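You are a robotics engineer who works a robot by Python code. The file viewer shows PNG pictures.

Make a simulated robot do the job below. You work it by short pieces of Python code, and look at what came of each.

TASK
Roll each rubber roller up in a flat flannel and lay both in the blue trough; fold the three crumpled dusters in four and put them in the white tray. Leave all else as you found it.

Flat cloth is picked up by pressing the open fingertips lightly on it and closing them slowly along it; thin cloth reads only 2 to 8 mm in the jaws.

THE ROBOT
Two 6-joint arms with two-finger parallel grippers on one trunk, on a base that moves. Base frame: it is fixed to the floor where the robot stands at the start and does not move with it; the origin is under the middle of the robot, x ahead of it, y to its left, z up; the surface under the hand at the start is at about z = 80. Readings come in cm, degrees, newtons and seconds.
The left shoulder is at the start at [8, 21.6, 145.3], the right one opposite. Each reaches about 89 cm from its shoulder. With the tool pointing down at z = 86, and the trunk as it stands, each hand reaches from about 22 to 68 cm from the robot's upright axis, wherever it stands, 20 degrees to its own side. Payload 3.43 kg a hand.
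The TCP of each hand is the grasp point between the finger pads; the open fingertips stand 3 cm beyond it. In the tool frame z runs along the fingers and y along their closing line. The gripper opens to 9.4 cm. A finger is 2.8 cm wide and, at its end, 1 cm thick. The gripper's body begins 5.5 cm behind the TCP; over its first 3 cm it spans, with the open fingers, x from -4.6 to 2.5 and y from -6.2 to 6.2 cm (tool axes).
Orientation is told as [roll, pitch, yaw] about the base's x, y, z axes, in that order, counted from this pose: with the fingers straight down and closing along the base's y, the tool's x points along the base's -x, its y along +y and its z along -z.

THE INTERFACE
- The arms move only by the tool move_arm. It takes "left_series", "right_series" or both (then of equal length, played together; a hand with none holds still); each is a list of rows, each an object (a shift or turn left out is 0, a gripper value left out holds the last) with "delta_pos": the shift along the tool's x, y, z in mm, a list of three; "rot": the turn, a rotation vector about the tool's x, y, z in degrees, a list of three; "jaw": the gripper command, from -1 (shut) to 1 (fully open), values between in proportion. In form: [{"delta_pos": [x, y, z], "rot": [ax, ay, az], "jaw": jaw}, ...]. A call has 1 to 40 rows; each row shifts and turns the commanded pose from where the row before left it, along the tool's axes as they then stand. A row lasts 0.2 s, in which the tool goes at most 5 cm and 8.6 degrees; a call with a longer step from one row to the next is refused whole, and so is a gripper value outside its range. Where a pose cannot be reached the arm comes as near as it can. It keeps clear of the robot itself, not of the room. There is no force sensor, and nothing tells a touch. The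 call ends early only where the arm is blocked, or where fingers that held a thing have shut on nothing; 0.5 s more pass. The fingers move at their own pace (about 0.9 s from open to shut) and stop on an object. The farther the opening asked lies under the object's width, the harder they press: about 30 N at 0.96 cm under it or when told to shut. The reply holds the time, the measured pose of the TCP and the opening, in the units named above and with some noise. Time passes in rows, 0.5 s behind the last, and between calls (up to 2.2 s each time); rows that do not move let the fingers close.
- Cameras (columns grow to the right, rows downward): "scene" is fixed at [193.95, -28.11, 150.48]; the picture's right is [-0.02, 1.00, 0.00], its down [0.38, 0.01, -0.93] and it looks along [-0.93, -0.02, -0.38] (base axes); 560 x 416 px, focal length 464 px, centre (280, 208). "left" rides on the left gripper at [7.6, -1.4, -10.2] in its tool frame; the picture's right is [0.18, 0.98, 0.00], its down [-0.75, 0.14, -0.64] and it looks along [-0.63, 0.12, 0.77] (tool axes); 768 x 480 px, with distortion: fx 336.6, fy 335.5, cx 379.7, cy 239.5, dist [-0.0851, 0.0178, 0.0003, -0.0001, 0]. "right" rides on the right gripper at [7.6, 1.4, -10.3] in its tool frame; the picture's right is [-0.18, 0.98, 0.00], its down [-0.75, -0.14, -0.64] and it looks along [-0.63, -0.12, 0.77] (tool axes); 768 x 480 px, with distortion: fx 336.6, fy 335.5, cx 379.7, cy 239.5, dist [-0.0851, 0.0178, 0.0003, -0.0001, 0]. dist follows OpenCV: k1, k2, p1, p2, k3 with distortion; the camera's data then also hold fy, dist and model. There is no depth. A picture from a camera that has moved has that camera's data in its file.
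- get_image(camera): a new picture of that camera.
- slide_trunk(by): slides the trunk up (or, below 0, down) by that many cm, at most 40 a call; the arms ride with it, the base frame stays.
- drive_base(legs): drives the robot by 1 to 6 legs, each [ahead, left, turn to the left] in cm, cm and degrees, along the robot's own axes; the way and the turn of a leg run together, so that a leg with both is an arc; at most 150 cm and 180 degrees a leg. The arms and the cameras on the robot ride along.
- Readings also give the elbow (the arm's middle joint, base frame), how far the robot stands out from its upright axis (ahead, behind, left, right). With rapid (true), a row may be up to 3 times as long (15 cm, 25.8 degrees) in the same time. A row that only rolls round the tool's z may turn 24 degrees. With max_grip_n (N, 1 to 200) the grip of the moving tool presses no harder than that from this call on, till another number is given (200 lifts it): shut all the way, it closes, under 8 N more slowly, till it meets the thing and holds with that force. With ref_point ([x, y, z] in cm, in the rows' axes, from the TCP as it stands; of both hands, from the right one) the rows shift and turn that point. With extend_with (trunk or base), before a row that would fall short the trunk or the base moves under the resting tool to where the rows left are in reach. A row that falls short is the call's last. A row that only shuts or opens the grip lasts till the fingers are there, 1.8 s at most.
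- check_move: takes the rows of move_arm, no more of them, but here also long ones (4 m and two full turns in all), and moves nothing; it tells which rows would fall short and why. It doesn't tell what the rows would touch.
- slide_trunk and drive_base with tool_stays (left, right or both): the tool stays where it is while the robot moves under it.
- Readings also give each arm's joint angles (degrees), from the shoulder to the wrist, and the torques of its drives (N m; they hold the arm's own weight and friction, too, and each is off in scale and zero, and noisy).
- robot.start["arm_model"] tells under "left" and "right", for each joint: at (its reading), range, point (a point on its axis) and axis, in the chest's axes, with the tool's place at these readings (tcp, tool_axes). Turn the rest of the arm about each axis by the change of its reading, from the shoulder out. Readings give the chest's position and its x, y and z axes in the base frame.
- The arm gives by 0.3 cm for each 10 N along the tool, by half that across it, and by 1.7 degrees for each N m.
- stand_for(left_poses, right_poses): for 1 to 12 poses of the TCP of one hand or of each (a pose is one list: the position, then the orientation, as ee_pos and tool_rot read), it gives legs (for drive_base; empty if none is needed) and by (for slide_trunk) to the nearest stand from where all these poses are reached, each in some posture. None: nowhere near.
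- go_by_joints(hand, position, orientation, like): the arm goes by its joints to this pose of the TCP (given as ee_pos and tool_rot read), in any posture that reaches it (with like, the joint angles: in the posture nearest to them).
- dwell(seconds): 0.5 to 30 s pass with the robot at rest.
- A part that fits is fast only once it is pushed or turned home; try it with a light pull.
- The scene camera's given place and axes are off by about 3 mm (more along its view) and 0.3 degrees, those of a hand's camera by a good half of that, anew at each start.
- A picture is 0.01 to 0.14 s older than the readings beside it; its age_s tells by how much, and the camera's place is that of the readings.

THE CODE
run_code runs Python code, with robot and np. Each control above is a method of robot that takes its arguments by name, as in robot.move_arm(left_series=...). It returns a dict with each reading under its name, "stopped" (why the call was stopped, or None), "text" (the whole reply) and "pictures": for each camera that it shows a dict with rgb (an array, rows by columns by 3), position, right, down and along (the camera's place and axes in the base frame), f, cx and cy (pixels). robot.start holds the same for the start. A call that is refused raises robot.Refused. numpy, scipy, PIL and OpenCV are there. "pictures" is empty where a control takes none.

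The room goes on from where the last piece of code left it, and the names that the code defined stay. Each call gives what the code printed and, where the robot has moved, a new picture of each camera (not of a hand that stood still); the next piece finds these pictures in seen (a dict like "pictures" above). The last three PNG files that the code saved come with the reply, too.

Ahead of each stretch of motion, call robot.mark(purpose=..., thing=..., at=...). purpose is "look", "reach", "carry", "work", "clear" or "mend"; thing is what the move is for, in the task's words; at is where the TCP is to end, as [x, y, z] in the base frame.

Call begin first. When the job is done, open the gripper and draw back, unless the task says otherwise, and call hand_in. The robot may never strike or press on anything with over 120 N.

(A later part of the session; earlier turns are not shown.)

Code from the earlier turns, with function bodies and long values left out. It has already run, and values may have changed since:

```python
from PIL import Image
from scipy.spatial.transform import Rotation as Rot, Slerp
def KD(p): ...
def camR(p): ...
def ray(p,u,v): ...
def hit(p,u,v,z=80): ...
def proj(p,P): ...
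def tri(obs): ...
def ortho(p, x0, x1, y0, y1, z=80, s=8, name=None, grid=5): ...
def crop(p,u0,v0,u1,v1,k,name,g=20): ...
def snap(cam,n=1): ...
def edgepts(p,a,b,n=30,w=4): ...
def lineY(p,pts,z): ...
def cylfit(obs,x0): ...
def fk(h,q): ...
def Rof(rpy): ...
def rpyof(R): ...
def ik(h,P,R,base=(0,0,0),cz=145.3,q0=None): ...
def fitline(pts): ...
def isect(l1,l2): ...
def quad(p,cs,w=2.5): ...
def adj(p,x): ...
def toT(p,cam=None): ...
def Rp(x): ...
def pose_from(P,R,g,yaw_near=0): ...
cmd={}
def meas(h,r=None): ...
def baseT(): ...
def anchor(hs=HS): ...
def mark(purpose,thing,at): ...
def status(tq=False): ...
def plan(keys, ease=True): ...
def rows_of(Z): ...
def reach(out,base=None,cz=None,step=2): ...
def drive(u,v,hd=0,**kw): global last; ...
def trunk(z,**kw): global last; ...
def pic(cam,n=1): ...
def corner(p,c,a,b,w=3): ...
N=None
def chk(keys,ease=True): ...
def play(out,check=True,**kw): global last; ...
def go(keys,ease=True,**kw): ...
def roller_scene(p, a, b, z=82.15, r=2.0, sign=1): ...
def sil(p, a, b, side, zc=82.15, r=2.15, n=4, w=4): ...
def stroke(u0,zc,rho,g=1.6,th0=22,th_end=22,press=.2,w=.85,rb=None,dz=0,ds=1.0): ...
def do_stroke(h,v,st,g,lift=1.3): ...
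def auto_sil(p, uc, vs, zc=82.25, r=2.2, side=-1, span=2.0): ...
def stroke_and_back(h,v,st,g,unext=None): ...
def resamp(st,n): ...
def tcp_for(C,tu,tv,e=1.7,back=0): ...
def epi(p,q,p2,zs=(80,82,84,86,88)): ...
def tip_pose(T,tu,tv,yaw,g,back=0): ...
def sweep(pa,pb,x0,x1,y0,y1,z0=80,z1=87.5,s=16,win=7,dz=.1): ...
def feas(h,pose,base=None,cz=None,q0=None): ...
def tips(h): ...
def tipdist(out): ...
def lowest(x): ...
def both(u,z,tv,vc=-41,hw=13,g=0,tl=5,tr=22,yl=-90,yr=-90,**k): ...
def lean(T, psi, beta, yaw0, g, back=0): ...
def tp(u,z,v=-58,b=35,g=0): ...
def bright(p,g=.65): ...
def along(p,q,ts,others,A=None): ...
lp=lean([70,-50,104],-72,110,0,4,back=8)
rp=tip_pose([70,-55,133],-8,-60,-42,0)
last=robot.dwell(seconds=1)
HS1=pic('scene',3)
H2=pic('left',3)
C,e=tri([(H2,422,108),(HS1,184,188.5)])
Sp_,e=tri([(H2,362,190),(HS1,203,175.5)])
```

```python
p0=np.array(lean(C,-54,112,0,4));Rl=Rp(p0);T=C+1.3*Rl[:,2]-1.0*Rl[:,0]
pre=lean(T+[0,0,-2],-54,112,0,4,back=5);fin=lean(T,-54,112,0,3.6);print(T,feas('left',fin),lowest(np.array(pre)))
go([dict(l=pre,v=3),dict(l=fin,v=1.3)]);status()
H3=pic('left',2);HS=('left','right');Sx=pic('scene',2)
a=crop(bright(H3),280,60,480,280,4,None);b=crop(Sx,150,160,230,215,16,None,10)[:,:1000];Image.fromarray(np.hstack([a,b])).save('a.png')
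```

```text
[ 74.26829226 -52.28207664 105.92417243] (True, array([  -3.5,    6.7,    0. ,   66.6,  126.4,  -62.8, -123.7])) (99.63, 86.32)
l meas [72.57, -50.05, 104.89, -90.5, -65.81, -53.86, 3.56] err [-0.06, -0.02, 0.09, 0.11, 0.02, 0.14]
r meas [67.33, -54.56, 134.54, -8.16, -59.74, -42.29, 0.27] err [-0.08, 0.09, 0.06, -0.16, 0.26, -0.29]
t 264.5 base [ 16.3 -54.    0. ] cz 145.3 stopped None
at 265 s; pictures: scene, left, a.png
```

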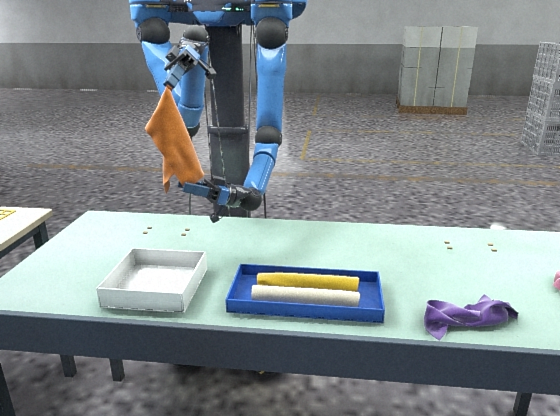

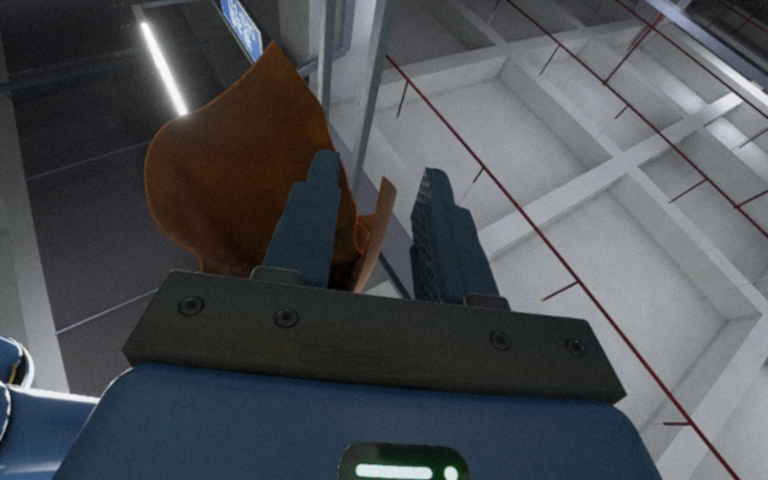

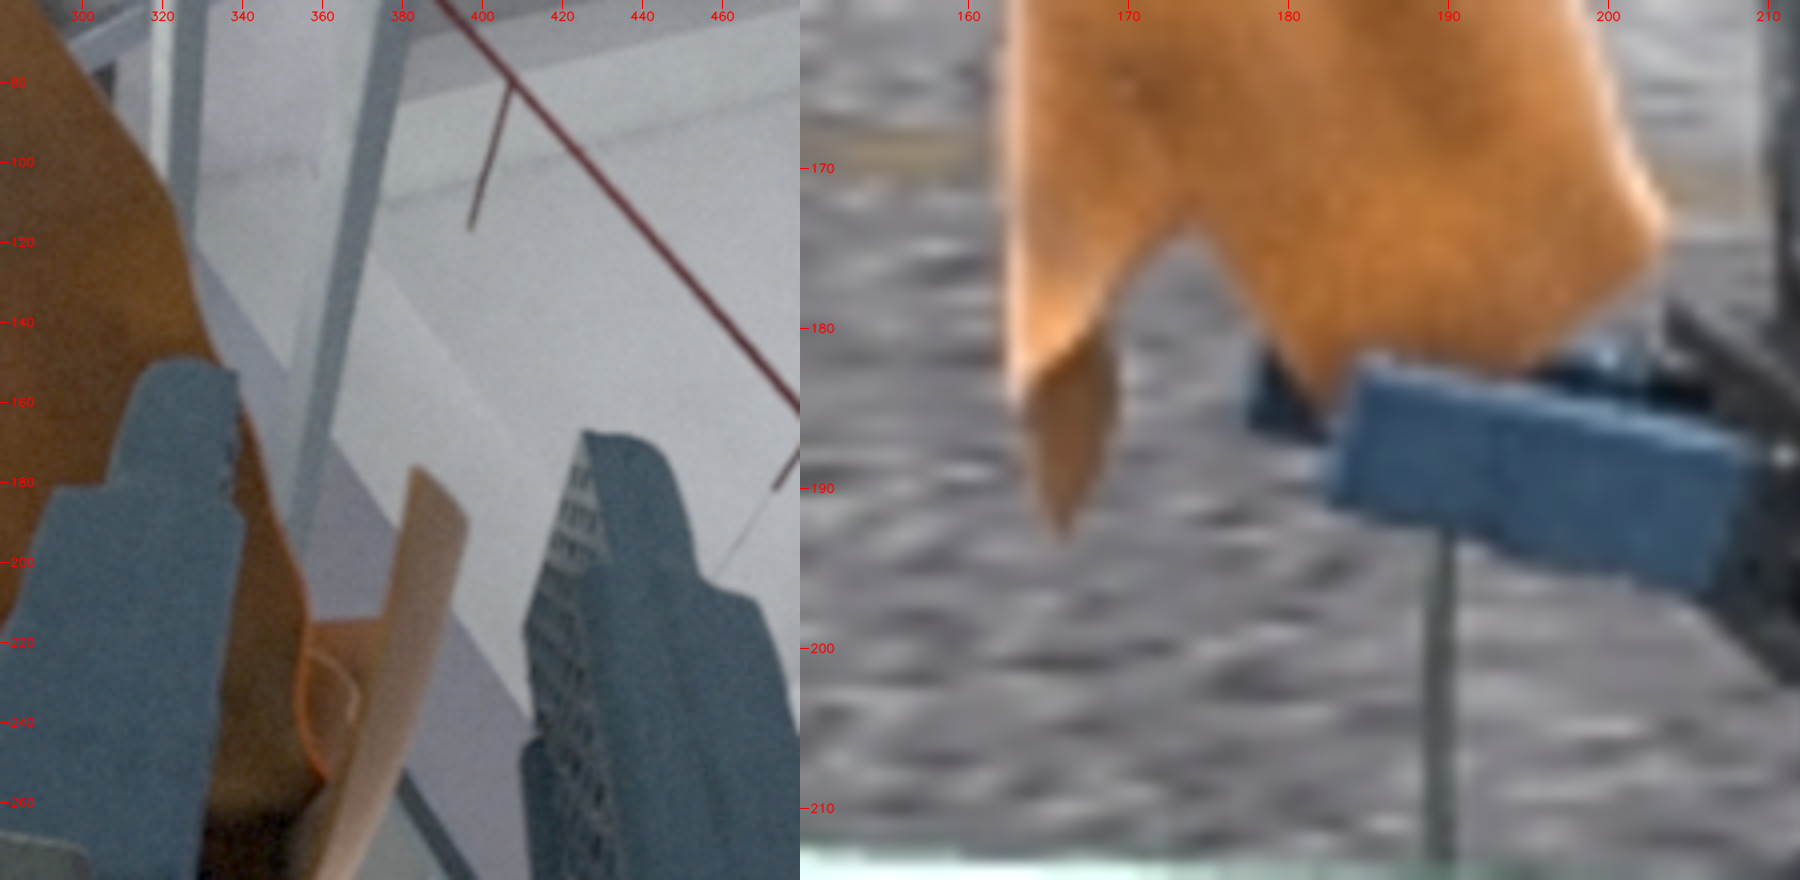

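```python
go([dict(l=[N]*6+[0],n=2),dict(l=[N],n=1)],ease=False);print(last['left_finger_gap'],last['t'])
keys=[dict(l=tip_pose([72,-45,112],-55,-68,-68,0),r=tip_pose([70,-64,127],10,-55,-20,0),v=3),
      dict(l=tip_pose([70,-44,122],-10,-62,-85,0),r=tip_pose([69,-66,115],35,-40,10,0),v=3),
      dict(l=tip_pose([69,-46,126],15,-55,-90,0),r=tip_pose([68,-63,105],55,-22,45,0),v=3),
      dict(r=tip_pose([68,-64,104],60,-18,55,4),n=3),
      dict(r=tip_pose([66,-65,101],72,-5,85,4),v=3)]
out=plan(keys);print(tipdist(out).round(0))
mark('carry','orange duster by its corner',keys[2]['l'])
play(out);status()
last=robot.dwell(seconds=1.5)
HS1=pic('scene',3);H2=pic('left',3);H1=pic('right',3)
crop(HS1,130,95,270,255,5,'a.png',10)
```

```text
0.57 266.4
[28. 26. 26. 25. 25. 25. 24. 23. 22. 22. 22. 22. 22. 23. 24. 24. 25. 26.
 27. 27. 28. 28. 29. 30. 31. 32.]
l meas [66.48, -46.65, 127.7, 14.96, -55.04, -89.99, 0.59] err [-0.09, 0.01, 0.07, -0.04, -0.04, 0.01]
r meas [65.78, -67.76, 102.03, 71.96, -4.94, 84.98, 4.05] err [-0.03, 0.09, 0.11, -0.04, 0.06, -0.02]
t 272.6 base [ 16.3 -54.    0. ] cz 145.3 stopped None
at 280 s; pictures: scene, right, left, a.png
```

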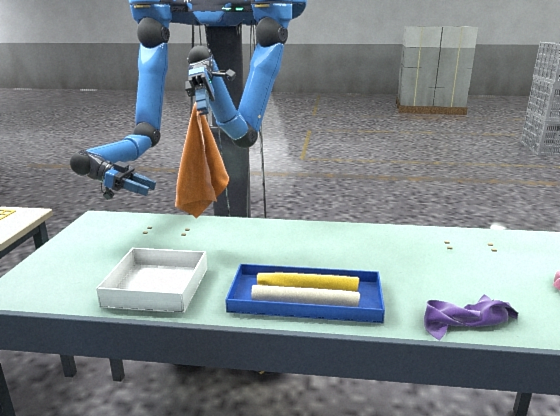

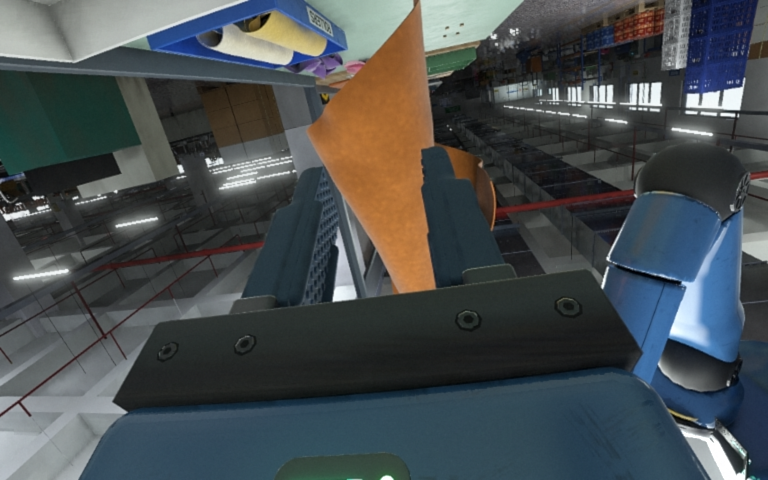

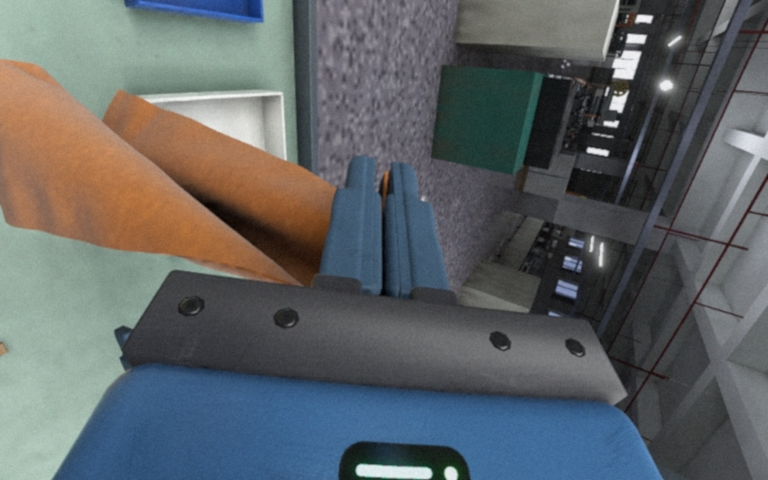

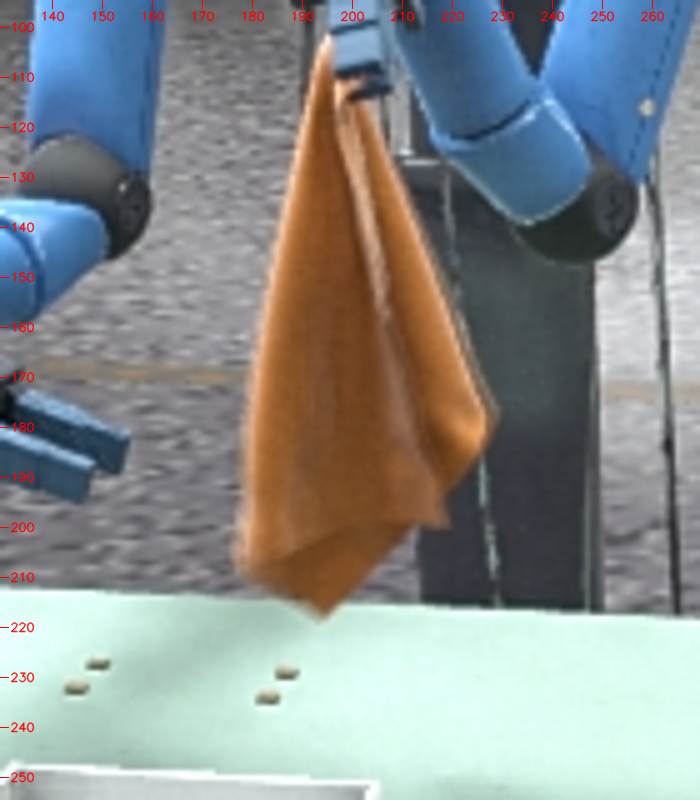

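```python
HS1=pic('scene',2);H2=pic('left',2);H1=pic('right',2)
crop(bright(H1,.8),290,0,530,300,3,'a.png');crop(H2,0,40,400,320,3,'b.png')
A=tips('left')
along(H2,(6,225),(26,28,30,32,34,36,38),(H1,HS1),A)
print('front',tri([(H2,120,90),(HS1,219,200)]),'bottom',tri([(H1,418,0),(HS1,194,218)]))
```

```text
26 [ 58.6 -49.5 109.2] 20.1 [496. 216.] [204. 158.]
28 [ 58.7 -50.1 107.3] 21.7 [494. 199.] [203. 164.]
30 [ 58.9 -50.8 105.4] 23.4 [492. 180.] [201. 170.]
32 [ 59.  -51.4 103.5] 25.2 [490. 159.] [199. 176.]
34 [ 59.2 -52.  101.6] 27.0 [487. 137.] [198. 181.]
36 [ 59.3 -52.6  99.7] 28.8 [484. 113.] [196. 187.]
38 [ 59.5 -53.3  97.8] 30.6 [481.  87.] [195. 192.]
front (array([ 69.32, -43.18,  99.49]), [0.55, 0.55]) bottom (array([ 63.21, -52.75,  90.88]), [0.49, 0.49])
at 285 s; pictures: a.png, b.png
```

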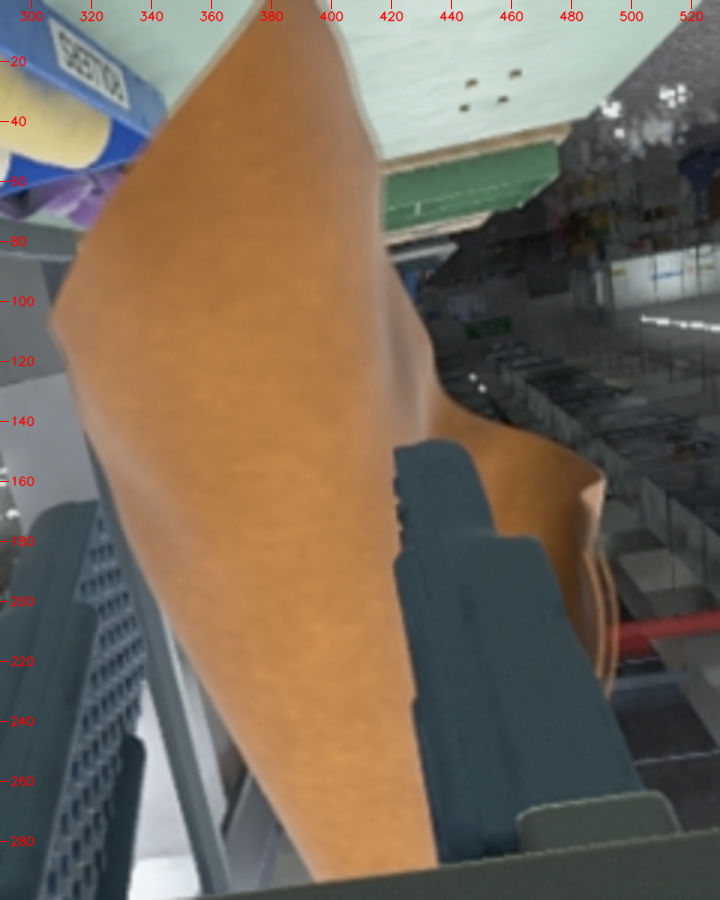

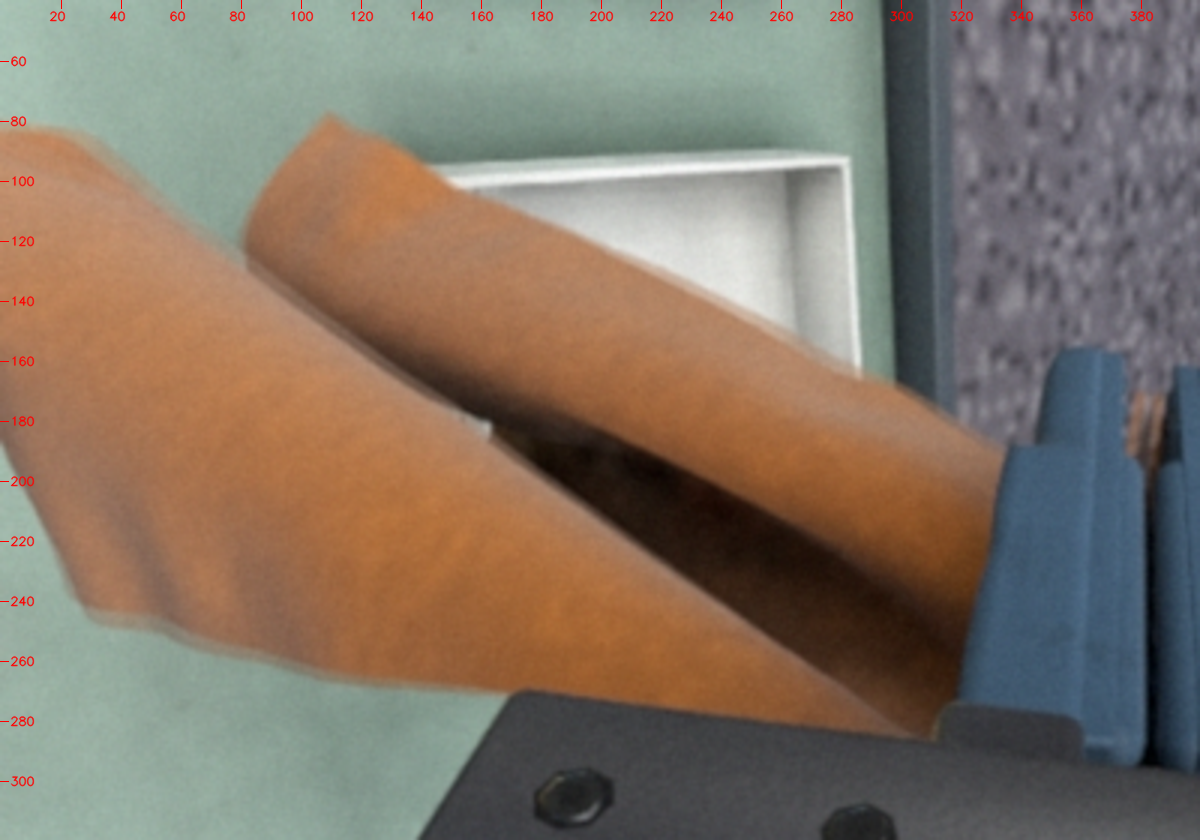

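```python
go([dict(r=tip_pose([59.5,-51,103],75,0,90,4,back=9),v=2.5)])
last=robot.dwell(seconds=2)
for i in range(2):
    H2=pic('left');H1=pic('right');a=crop(bright(H1,.8),300,30,500,260,3,None);b=crop(H2,0,60,230,290,3,None)
    Image.fromarray(np.hstack([a,b])).save('ab'[i]+'.png')
print(last['t'])
```

```text
292.1
at 295 s; pictures: scene, right, a.png, b.png
```

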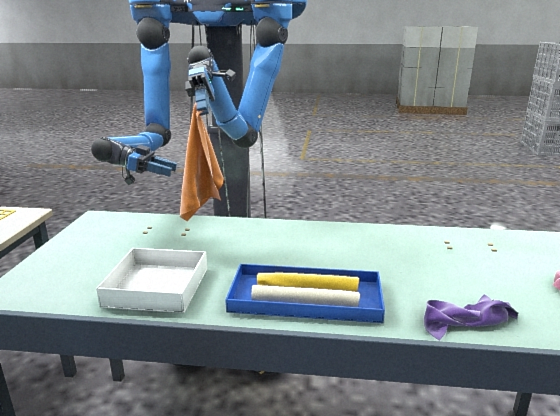

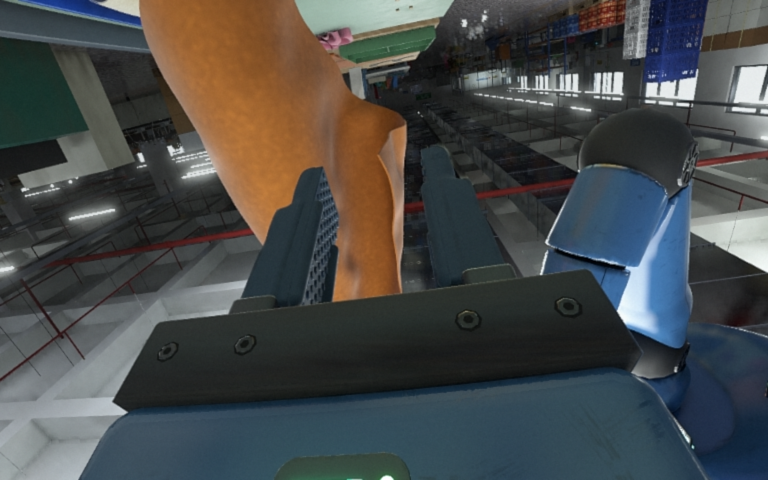

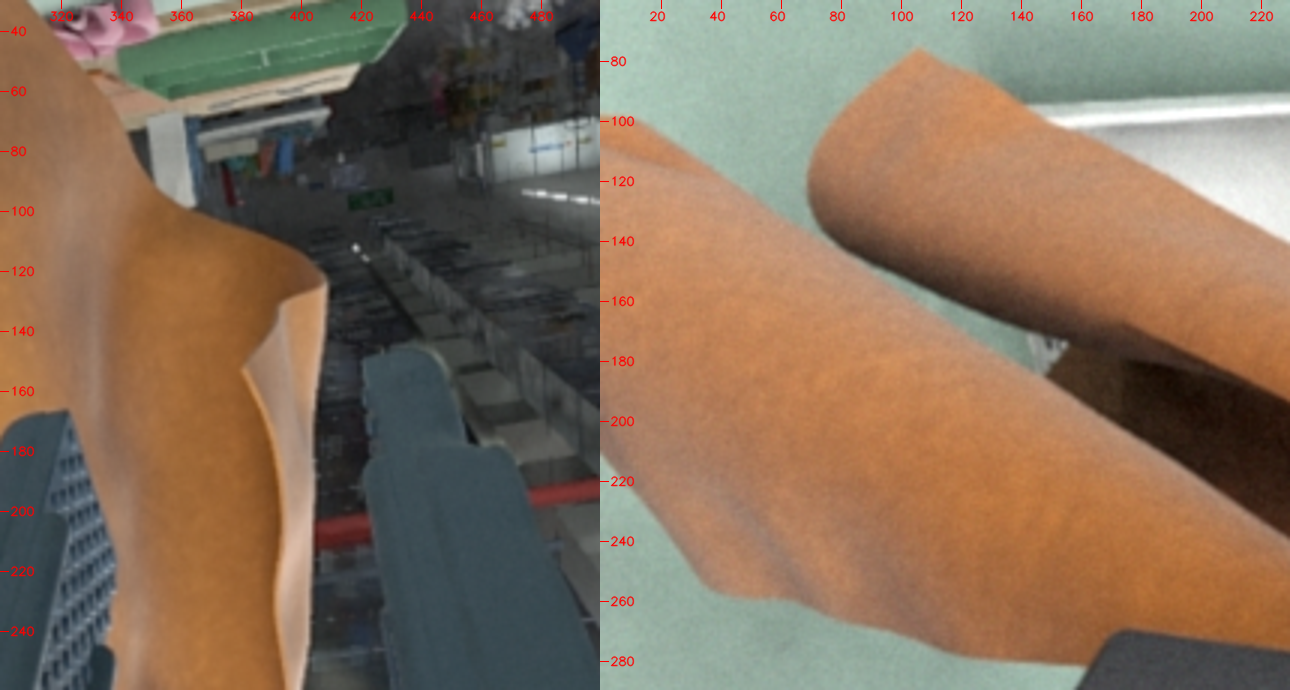

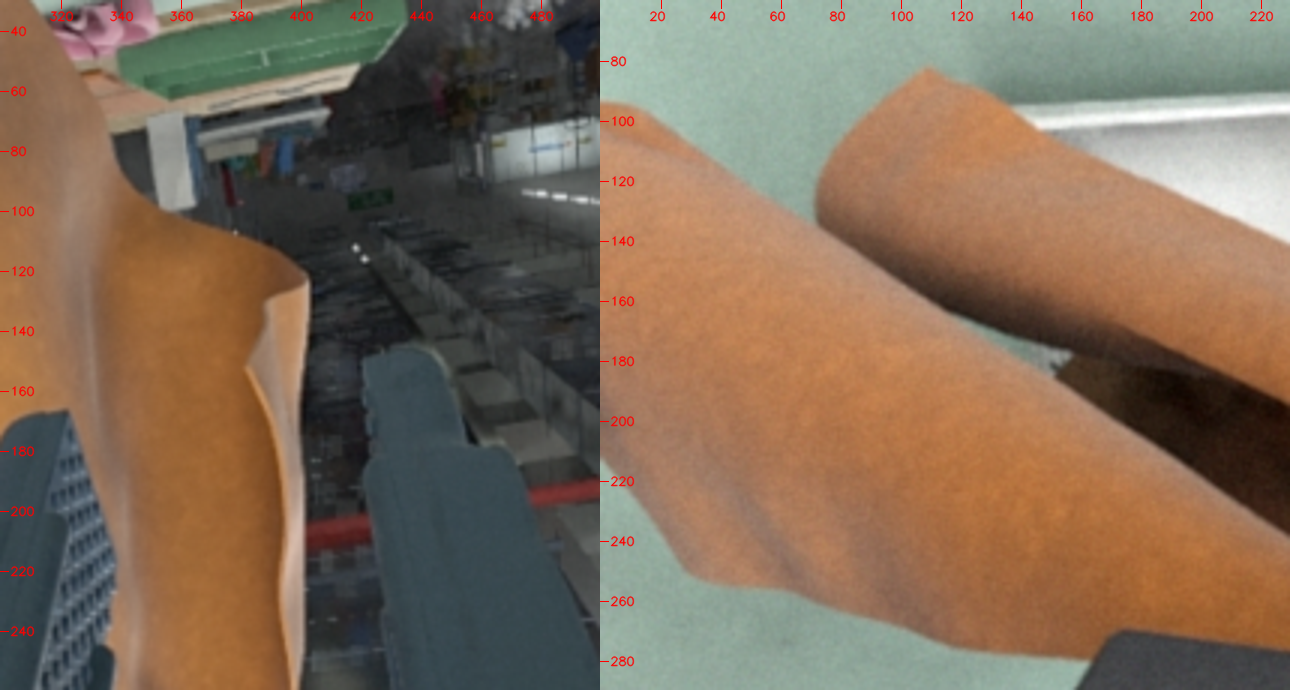

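```python
D,e=tri([(H1,381,152),(H2,31,252)]);print(D,e,np.linalg.norm(D-A))
print(tri([(H1,402,125),(H2,0,210)]))
p0=np.array(tip_pose(D,80,0,90,4));Rl=Rp(p0);T=D+1.9*Rl[:,2]-.7*Rl[:,0]+[-.3,0,0];print(T)
go([dict(r=tip_pose(T,80,0,90,3.6,back=3.5),v=2.5),dict(r=tip_pose(T,80,0,90,3.6),v=1.2)]);status()
H2=pic('left');H1=pic('right');a=crop(bright(H1,.8),300,60,500,290,3,None);b=crop(H2,0,130,230,360,3,None);Image.fromarray(np.hstack([a,b])).save('a.png')
```

```text
[ 59.61 -53.06 105.14] [0.18, 0.18] 23.940662062691583
(array([ 58.63, -50.14, 104.11]), [0.39, 0.39])
[ 59.31       -51.06731154 105.49943389]
l meas [66.46, -46.66, 127.69, 14.96, -54.94, -89.97, 0.59] err [-0.11, 0.0, 0.06, -0.04, 0.06, 0.03]
r meas [59.23, -53.96, 106.11, 80.0, -0.16, 90.06, 3.75] err [-0.08, 0.06, 0.09, 0.0, -0.16, 0.06]
t 300.1 base [ 16.3 -54.    0. ] cz 145.3 stopped None
at 301 s; pictures: scene, right, a.png
```

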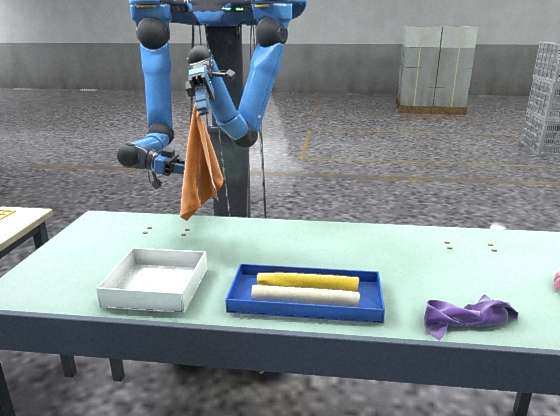

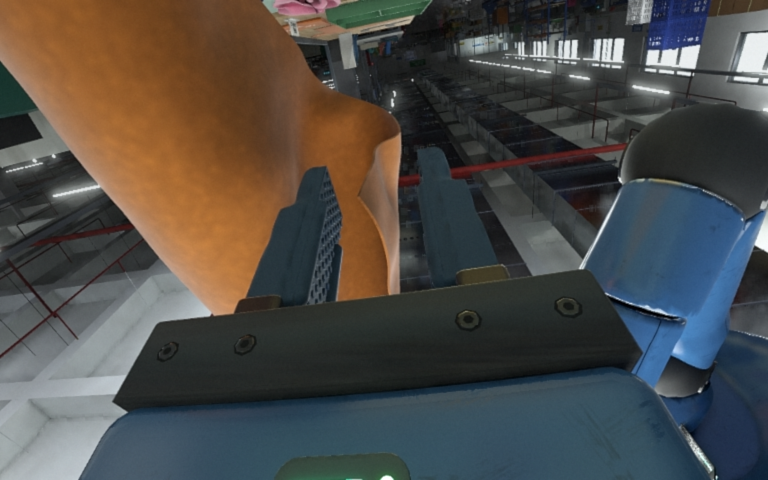

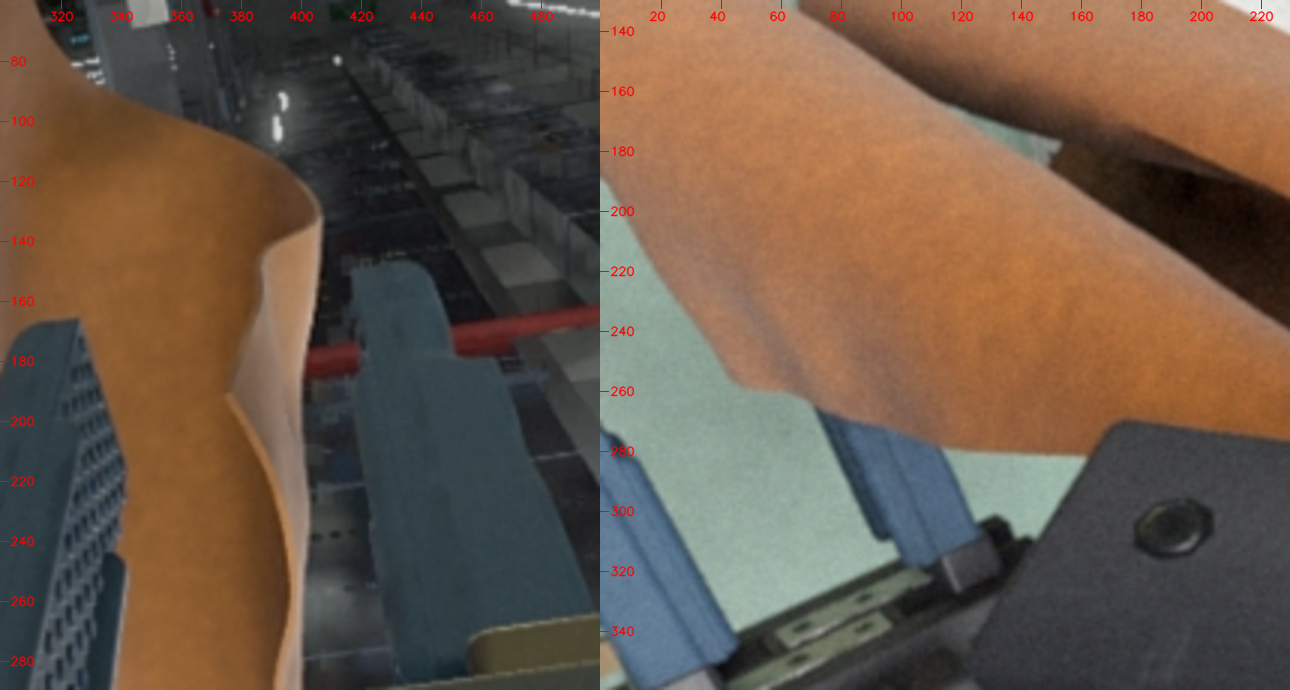

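```python
go([dict(r=[N]*6+[0],n=2),dict(r=[N],n=1)],ease=False);print(last['right_finger_gap'])
def spread(end_l,end_r,w_end,nk=4):
    a0={h:cmd[h].copy() for h in HS};tl,tr=tips('left'),tips('right');e={'left':np.array(end_l),'right':np.array(end_r)}
    el,er=[e[h][:3]+3*Rp(e[h])[:,2] for h in HS];d0=tl-tr;d1=el-er;w0=np.linalg.norm(d0);keys=[]
    ax=np.cross(d0,d1);an=np.arctan2(np.linalg.norm(ax),d0@d1);ax/=np.linalg.norm(ax)
    for f in np.arange(1,nk+1)/nk:
        d=Rot.from_rotvec(ax*an*f).apply(d0/w0)*(w0+(w_end-w0)*f**2);mid=(tl+tr)/2*(1-f)+f*(el+er)/2;k={}
        for h,sg in(('left',1),('right',-1)):
            o=a0[h][3:6]*(1-f)+f*e[h][3:6];k[h[0]]=tip_pose(mid+sg*d/2,*o,0)
        k['v']=3;keys.append(k)
    return keys
e=both(62,111.5,-42,vc=-42,hw=13.5,tl=22,tr=-8,yl=-90,yr=90)
keys=spread(e['l'],e['r'],27);print(tipdist(plan(keys)).round(1))
mark('work','spread the orange duster',e['l'])
go(keys);status(True)
crop(pic('scene'),130,90,330,290,4,'a.png')
```

```text
0.19
[23.2 23.1 23.1 23.3 23.5 23.6 23.8 24.  24.2 24.4 24.6 25.  25.4 25.7
 26.1 26.6 27. ]
l meas [60.01, -29.48, 113.59, 21.77, -42.01, -90.05, 0.59] err [-0.03, 0.05, 0.06, -0.23, -0.01, -0.05] tq [-1.4, 2.22, 0.5, 9.52, -0.33, 1.27, 0.05]
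r meas [59.92, -55.04, 113.77, -7.91, -41.97, 90.12, 0.19] err [-0.08, 0.08, 0.07, 0.09, 0.03, 0.12] tq [-0.3, 8.36, 0.27, 6.85, -0.48, 0.64, -0.18]
t 310.9 base [ 16.3 -54.    0. ] cz 145.3 stopped None
at 312 s; pictures: scene, right, left, a.png
```

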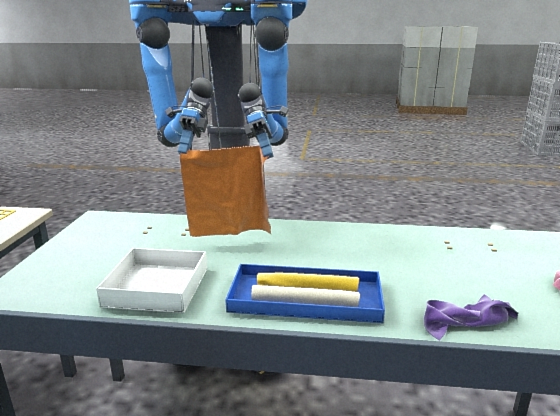

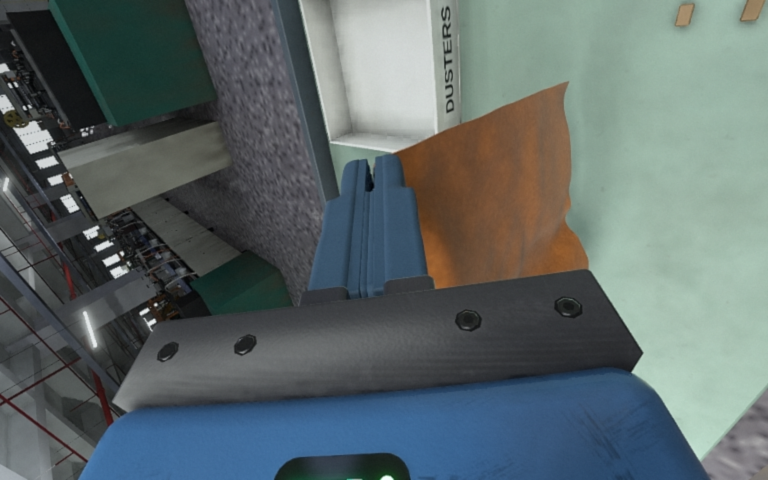

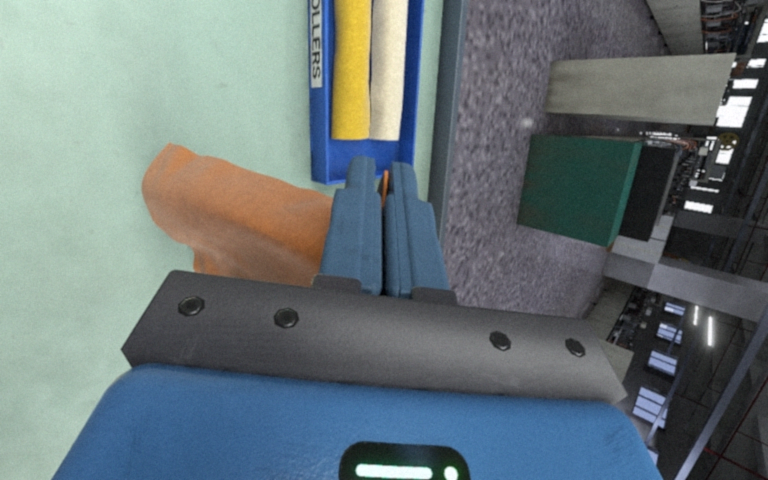

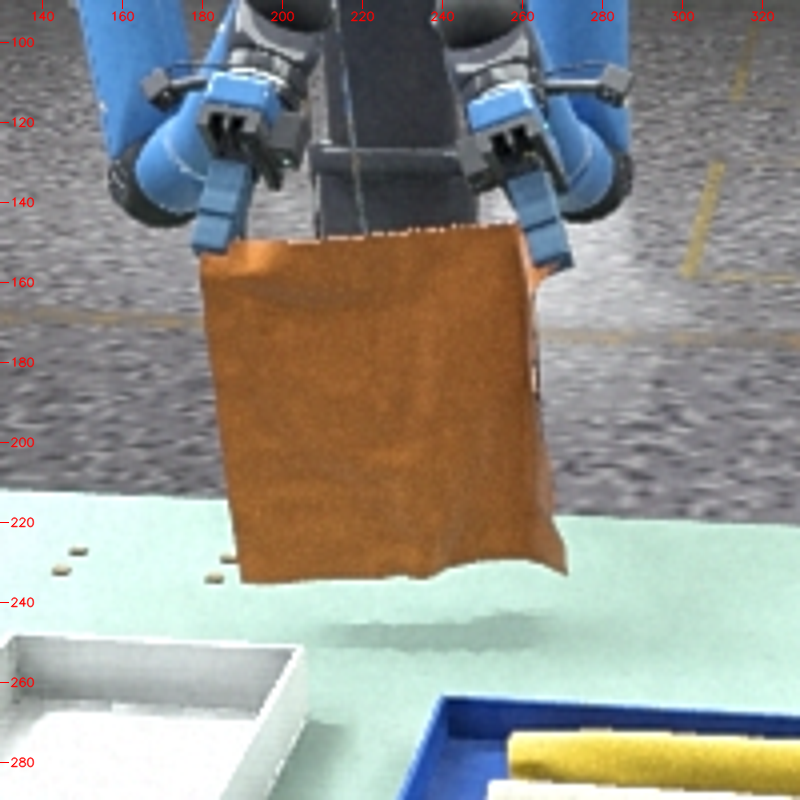

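```python
kw=dict(vc=-42,hw=13.65,tl=36,tr=4,yl=-82,yr=90)
keys=[both(57.5,108.6,-40,v=1.5,**kw),both(59,107,-38,n=2,**kw),both(64,104,-34,v=1.6,**kw),both(74.5,97.2,-30,v=1.7,**kw)]
c=chk(keys);print(c['text'][:500])
if 'every row' in c['text']:
    mark('work','lay the orange duster down for its first fold',keys[-1]['l'])
    go(keys);status()
    Sx=pic('scene',3);Lp=pic('left',2);Rq=pic('right',2)
    crop(Sx,150,170,330,290,5,'a.png')
    Image.fromarray(np.hstack([ortho(Lp,50,76,-62,-22,80.1,18,None,2),ortho(Rq,50,76,-62,-22,80.1,18,None,2)])).save('b.png')
```

```text
every row is in reach
l meas [73.09, -30.03, 99.35, 35.93, -29.98, -82.18, 0.59] err [-0.0, 0.0, 0.1, -0.07, 0.02, -0.18]
r meas [73.01, -55.8, 99.92, 3.94, -30.04, 90.33, 0.19] err [0.01, 0.05, 0.13, -0.06, -0.04, 0.33]
t 319.7 base [ 16.3 -54.    0. ] cz 145.3 stopped None
at 324 s; pictures: scene, right, left, a.png, b.png
```

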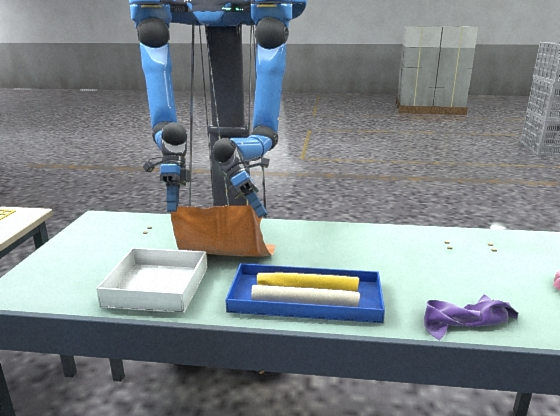

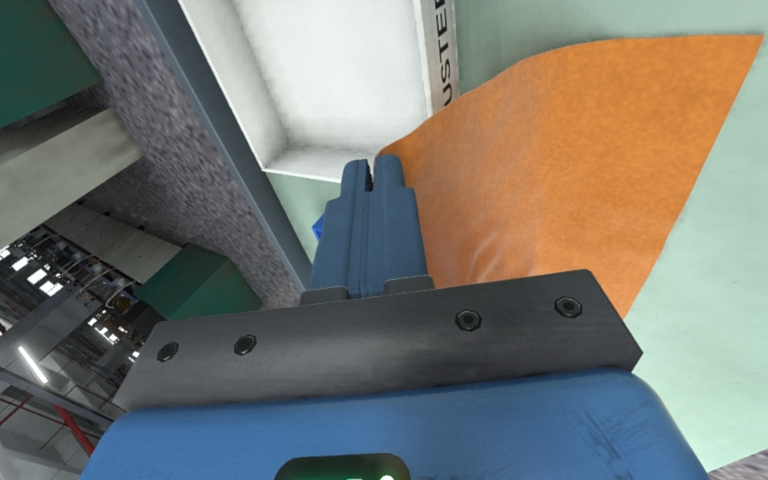

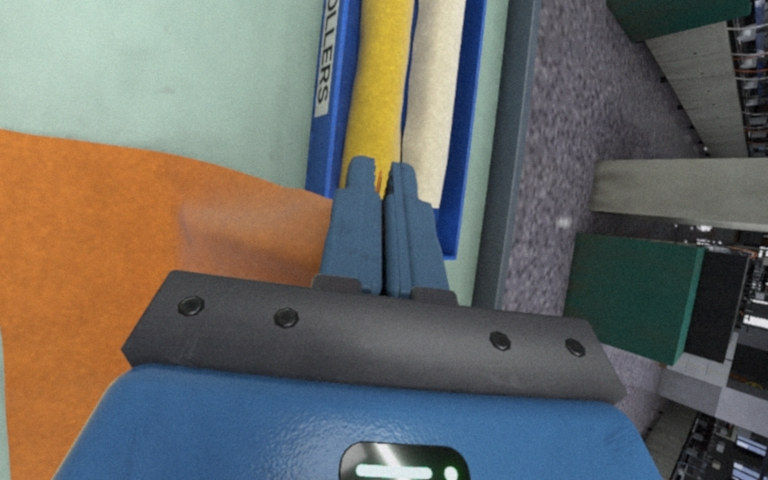

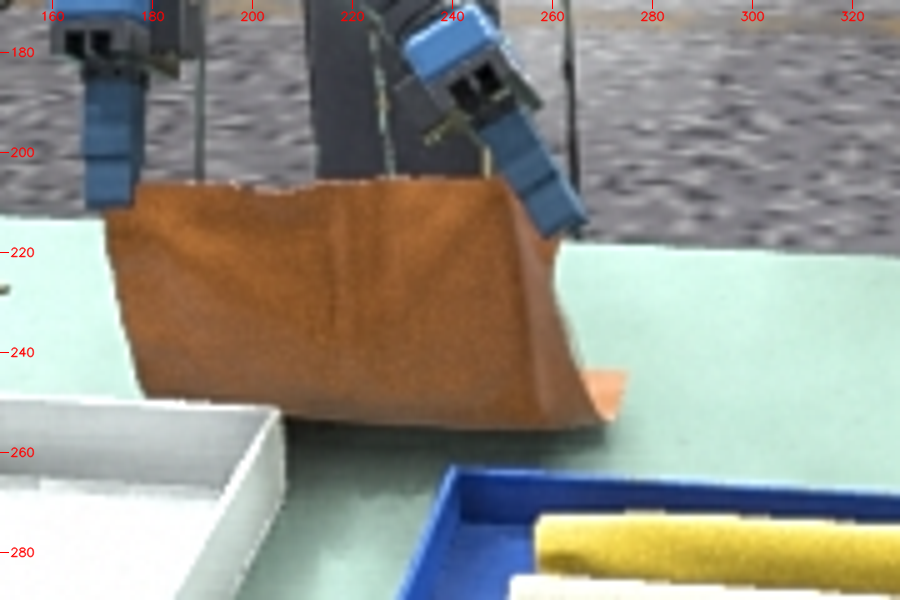

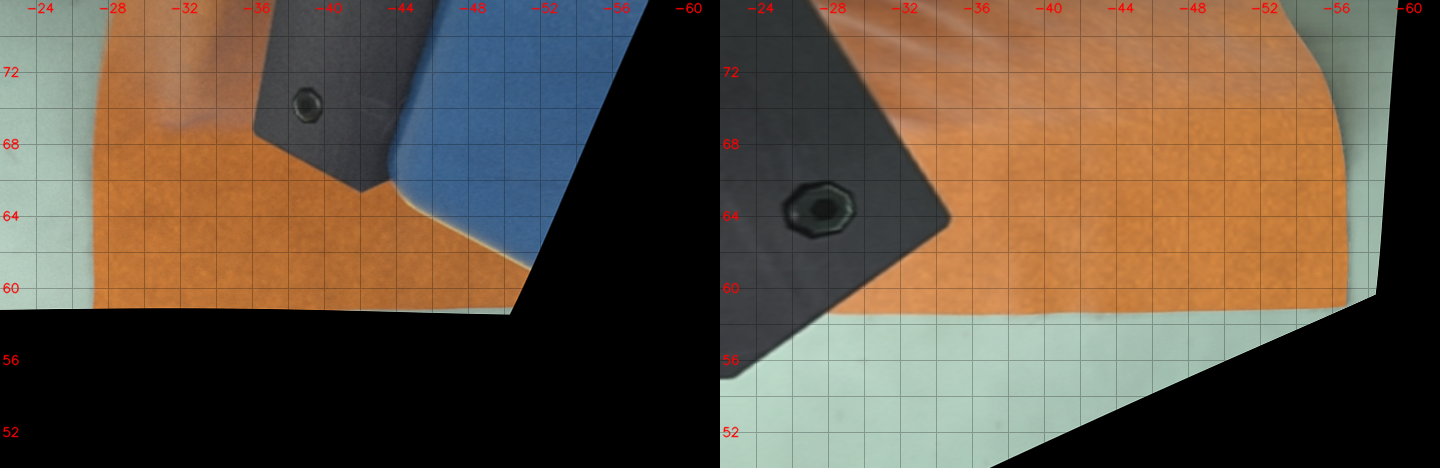

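```python
TL=np.array([59.9,-28.0,81.5]);TR=np.array([60.4,-55.6,81.5]);fw=np.array([1.,0,0])
keys=[dict(l=tip_pose([73.8,-28.3,93.3],36,-30,-72,0),r=tip_pose([74,-55.65,93.3],5,-32,93,0),v=1.8),
      dict(l=lean(TL+7*fw+[0,-.2,7.5],52,46,-90,0),r=lean(TR+7*fw+[0,0,7.5],8,42,90,0),v=1.8),
      dict(l=lean(TL+2*fw+[0,0,3],58,48,-90,0),r=lean(TR+2*fw+[0,0,3],8,45,90,0),v=1.6),
      dict(l=lean(TL,60,49,-90,0),r=lean(TR,8,46,90,0),v=1.2)]
def armgap(out):
    b,c=baseT();Rb=Rot.from_euler('z',b[2],degrees=True).as_matrix();q={h:last[h+'_joint angles'] for h in HS};res=[]
    n=len(next(iter(out.values())))
    for i in sorted(set(list(range(0,n,2))+[n-1])):
        S={}
        for h in HS:
            x=out[h][i] if h in out else cmd[h];q[h],e=ik(h,x[:3],Rp(x),b,c,q[h]);p,R,pts=fk(h,q[h]);W=lambda a:Rb@a+[b[0],b[1],c];L=[]
            for a0,a1,r in((pts[1],pts[3],5),(pts[3],pts[4],4.3),(pts[4],pts[5],4),(pts[5],p-9*R[:,2],3.9)):L+=[(*W(a0+(a1-a0)*t),r) for t in np.linspace(0,1,10)]
            L+=[(*W(p+R@[a,y,z]),1.3) for a in(-3.3,-1,1.2) for y in np.linspace(-5,5,6) for z in(-6.8,-9.5)]+[(*W(p+R@[8.3,0,-11]),2.6)]+[(*W(p+R@[0,y*(x[6]/2+.5),z]),1.4) for y in(-1,1) for z in(2,0,-2,-4)]
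            S[h]=np.array(L)
        d=np.linalg.norm(S['left'][:,None,:3]-S['right'][None,:,:3],axis=2)-S['left'][:,None,3]-S['right'][None,:,3];res.append(round(float(d.min()),1))
    return res
out=plan(keys);print([lowest(np.array(keys[-1][k])) for k in 'lr'],tipdist(out).round(1),armgap(out))
assert min(armgap(out))>1.5
mark('work','fold the orange duster in half',keys[-1]['l'])
go(keys);status(True)
crop(pic('scene',3),150,170,330,290,5,'a.png')
```

```text
[(80.75, 82.4), (80.78, 82.94)] [27.3 27.3 27.3 27.4 27.4 27.4 27.4 27.4 27.4 27.4 27.5 27.5 27.6 27.6
 27.6 27.6 27.6 27.6] [7.6, 7.8, 8.0, 8.0, 8.1, 7.4, 6.6, 6.0, 5.6, 5.5]
l meas [58.81, -30.0, 83.54, 42.52, -24.36, -29.95, 0.59] err [0.04, -0.04, 0.07, 0.08, 0.14, 0.05] tq [-0.19, 2.62, 0.28, 9.53, -0.62, 0.09, 0.08]
r meas [58.25, -55.86, 83.65, 6.31, -45.46, 98.04, 0.19] err [-0.02, 0.04, 0.07, -0.09, 0.09, 0.04] tq [-0.13, 4.02, 0.29, 8.12, -0.43, 0.45, -0.23]
t 329.1 base [ 16.3 -54.    0. ] cz 145.3 stopped None
at 331 s; pictures: scene, right, left, a.png
```

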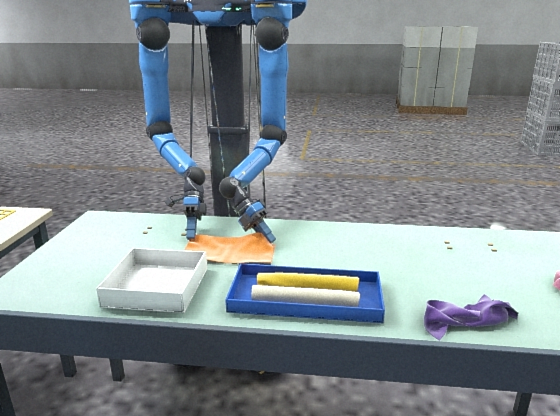

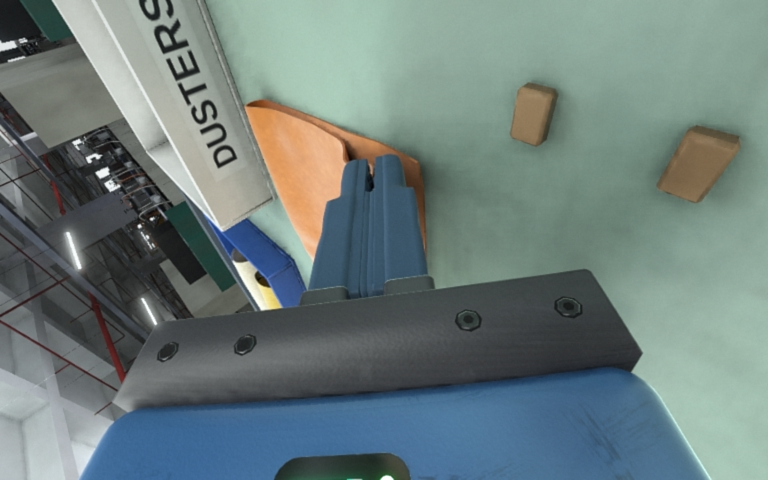

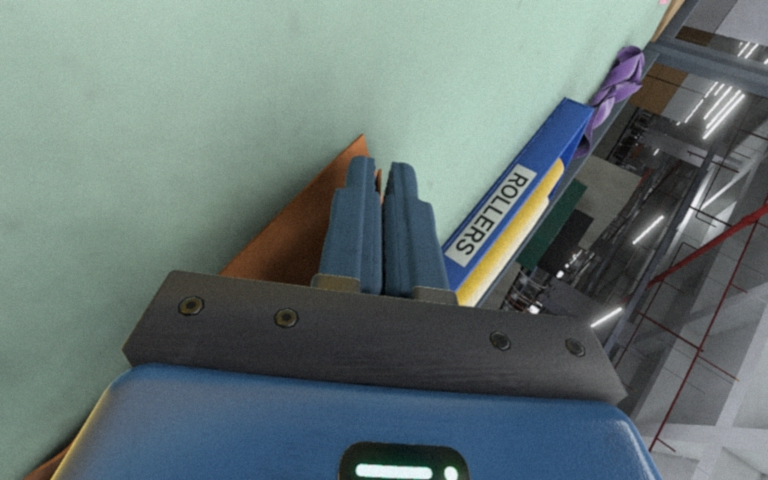

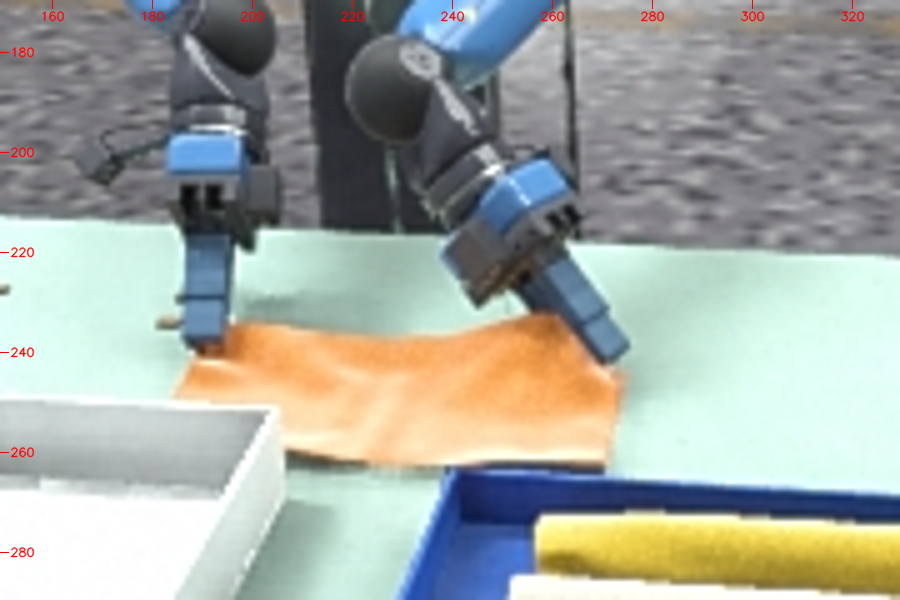

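```python
mark('clear','orange duster',[60,-40,95])
hl=tip_pose([59.5,-42,98],0,-18,0,7.6);hr=tip_pose([70.5,-42,98],0,8,180,7.6)
keys=[dict(l=lean(TL,60,49,-90,1.7),r=lean(TR,8,46,90,1.3),n=3),dict(l=[N],r=[N],n=1),
      dict(l=lean(TL+[-3.4,1.2,.6],60,49,-90,1.9),r=lean(TR+[-2.7,-.5,.8],8,46,90,1.5),v=1.1),
      dict(l=lean(TL+[-4.5,1,6],50,40,-75,3),r=lean(TR+[-2,-.5,6],8,32,100,3),v=3),
      dict(l=tip_pose([57,-33,94],12,-24,-10,5.5),r=tip_pose([68,-52,95],3,-8,150,5.5),v=4),
      dict(l=hl,r=hr,v=3)]
out=plan(keys);print(armgap(out),chk(keys)['text'][:400])
for cz in(131,133,135):
    print(cz,[feas(h,p,cz=cz)[0] for h,p in(('left',tip_pose([61,-42,80.3],0,-16,0,7)),('right',tip_pose([70,-42,80.3],0,10,180,7)),('left',tip_pose([103,-52.5,92],-14,-50,-90,0)),('right',tip_pose([103,-61.5,92],14,-50,90,0)),('left',tip_pose([85.6,-52.5,82.4],-14,-36,-90,0)),('right',tip_pose([85.6,-61.5,82.4],14,-36,90,0)))])
```

```text
[5.5, 5.5, 5.5, 6.3, 7.2, 10.0, 12.1, 11.7, 11.2, 10.0, 7.3, 5.1, 3.8] every row is in reach
131 [True, True, True, True, True, True]
133 [True, True, True, True, True, True]
135 [True, True, False, True, True, True]
at 332 s; pictures: scene
```

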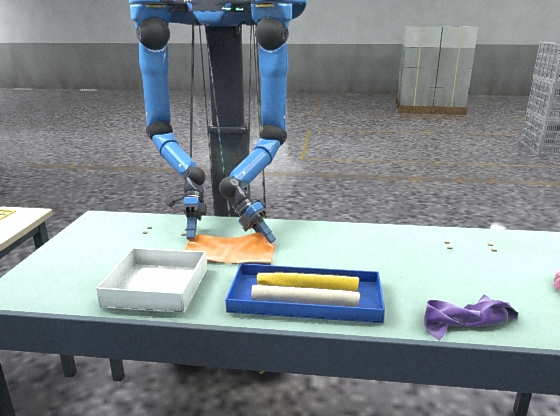

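```python
go(keys)
Lp=pic('left',2);Rq=pic('right',2)
Image.fromarray(np.hstack([ortho(Lp,54,78,-60,-24,80.3,22,None,2),ortho(Rq,54,78,-60,-24,80.3,22,None,2)])).save('b.png')
status()
```

```text
l meas [58.58, -42.02, 101.01, 0.16, -18.1, 0.22, 7.61] err [0.01, -0.02, 0.16, 0.16, -0.1, 0.22]
r meas [70.83, -41.9, 101.14, 0.17, 8.0, 180.19, 7.67] err [-0.09, 0.1, 0.17, 0.17, 0.0, 0.19]
t 341.4 base [ 16.2 -54.    0. ] cz 145.3 stopped None
at 341 s; pictures: scene, right, left, b.png
```

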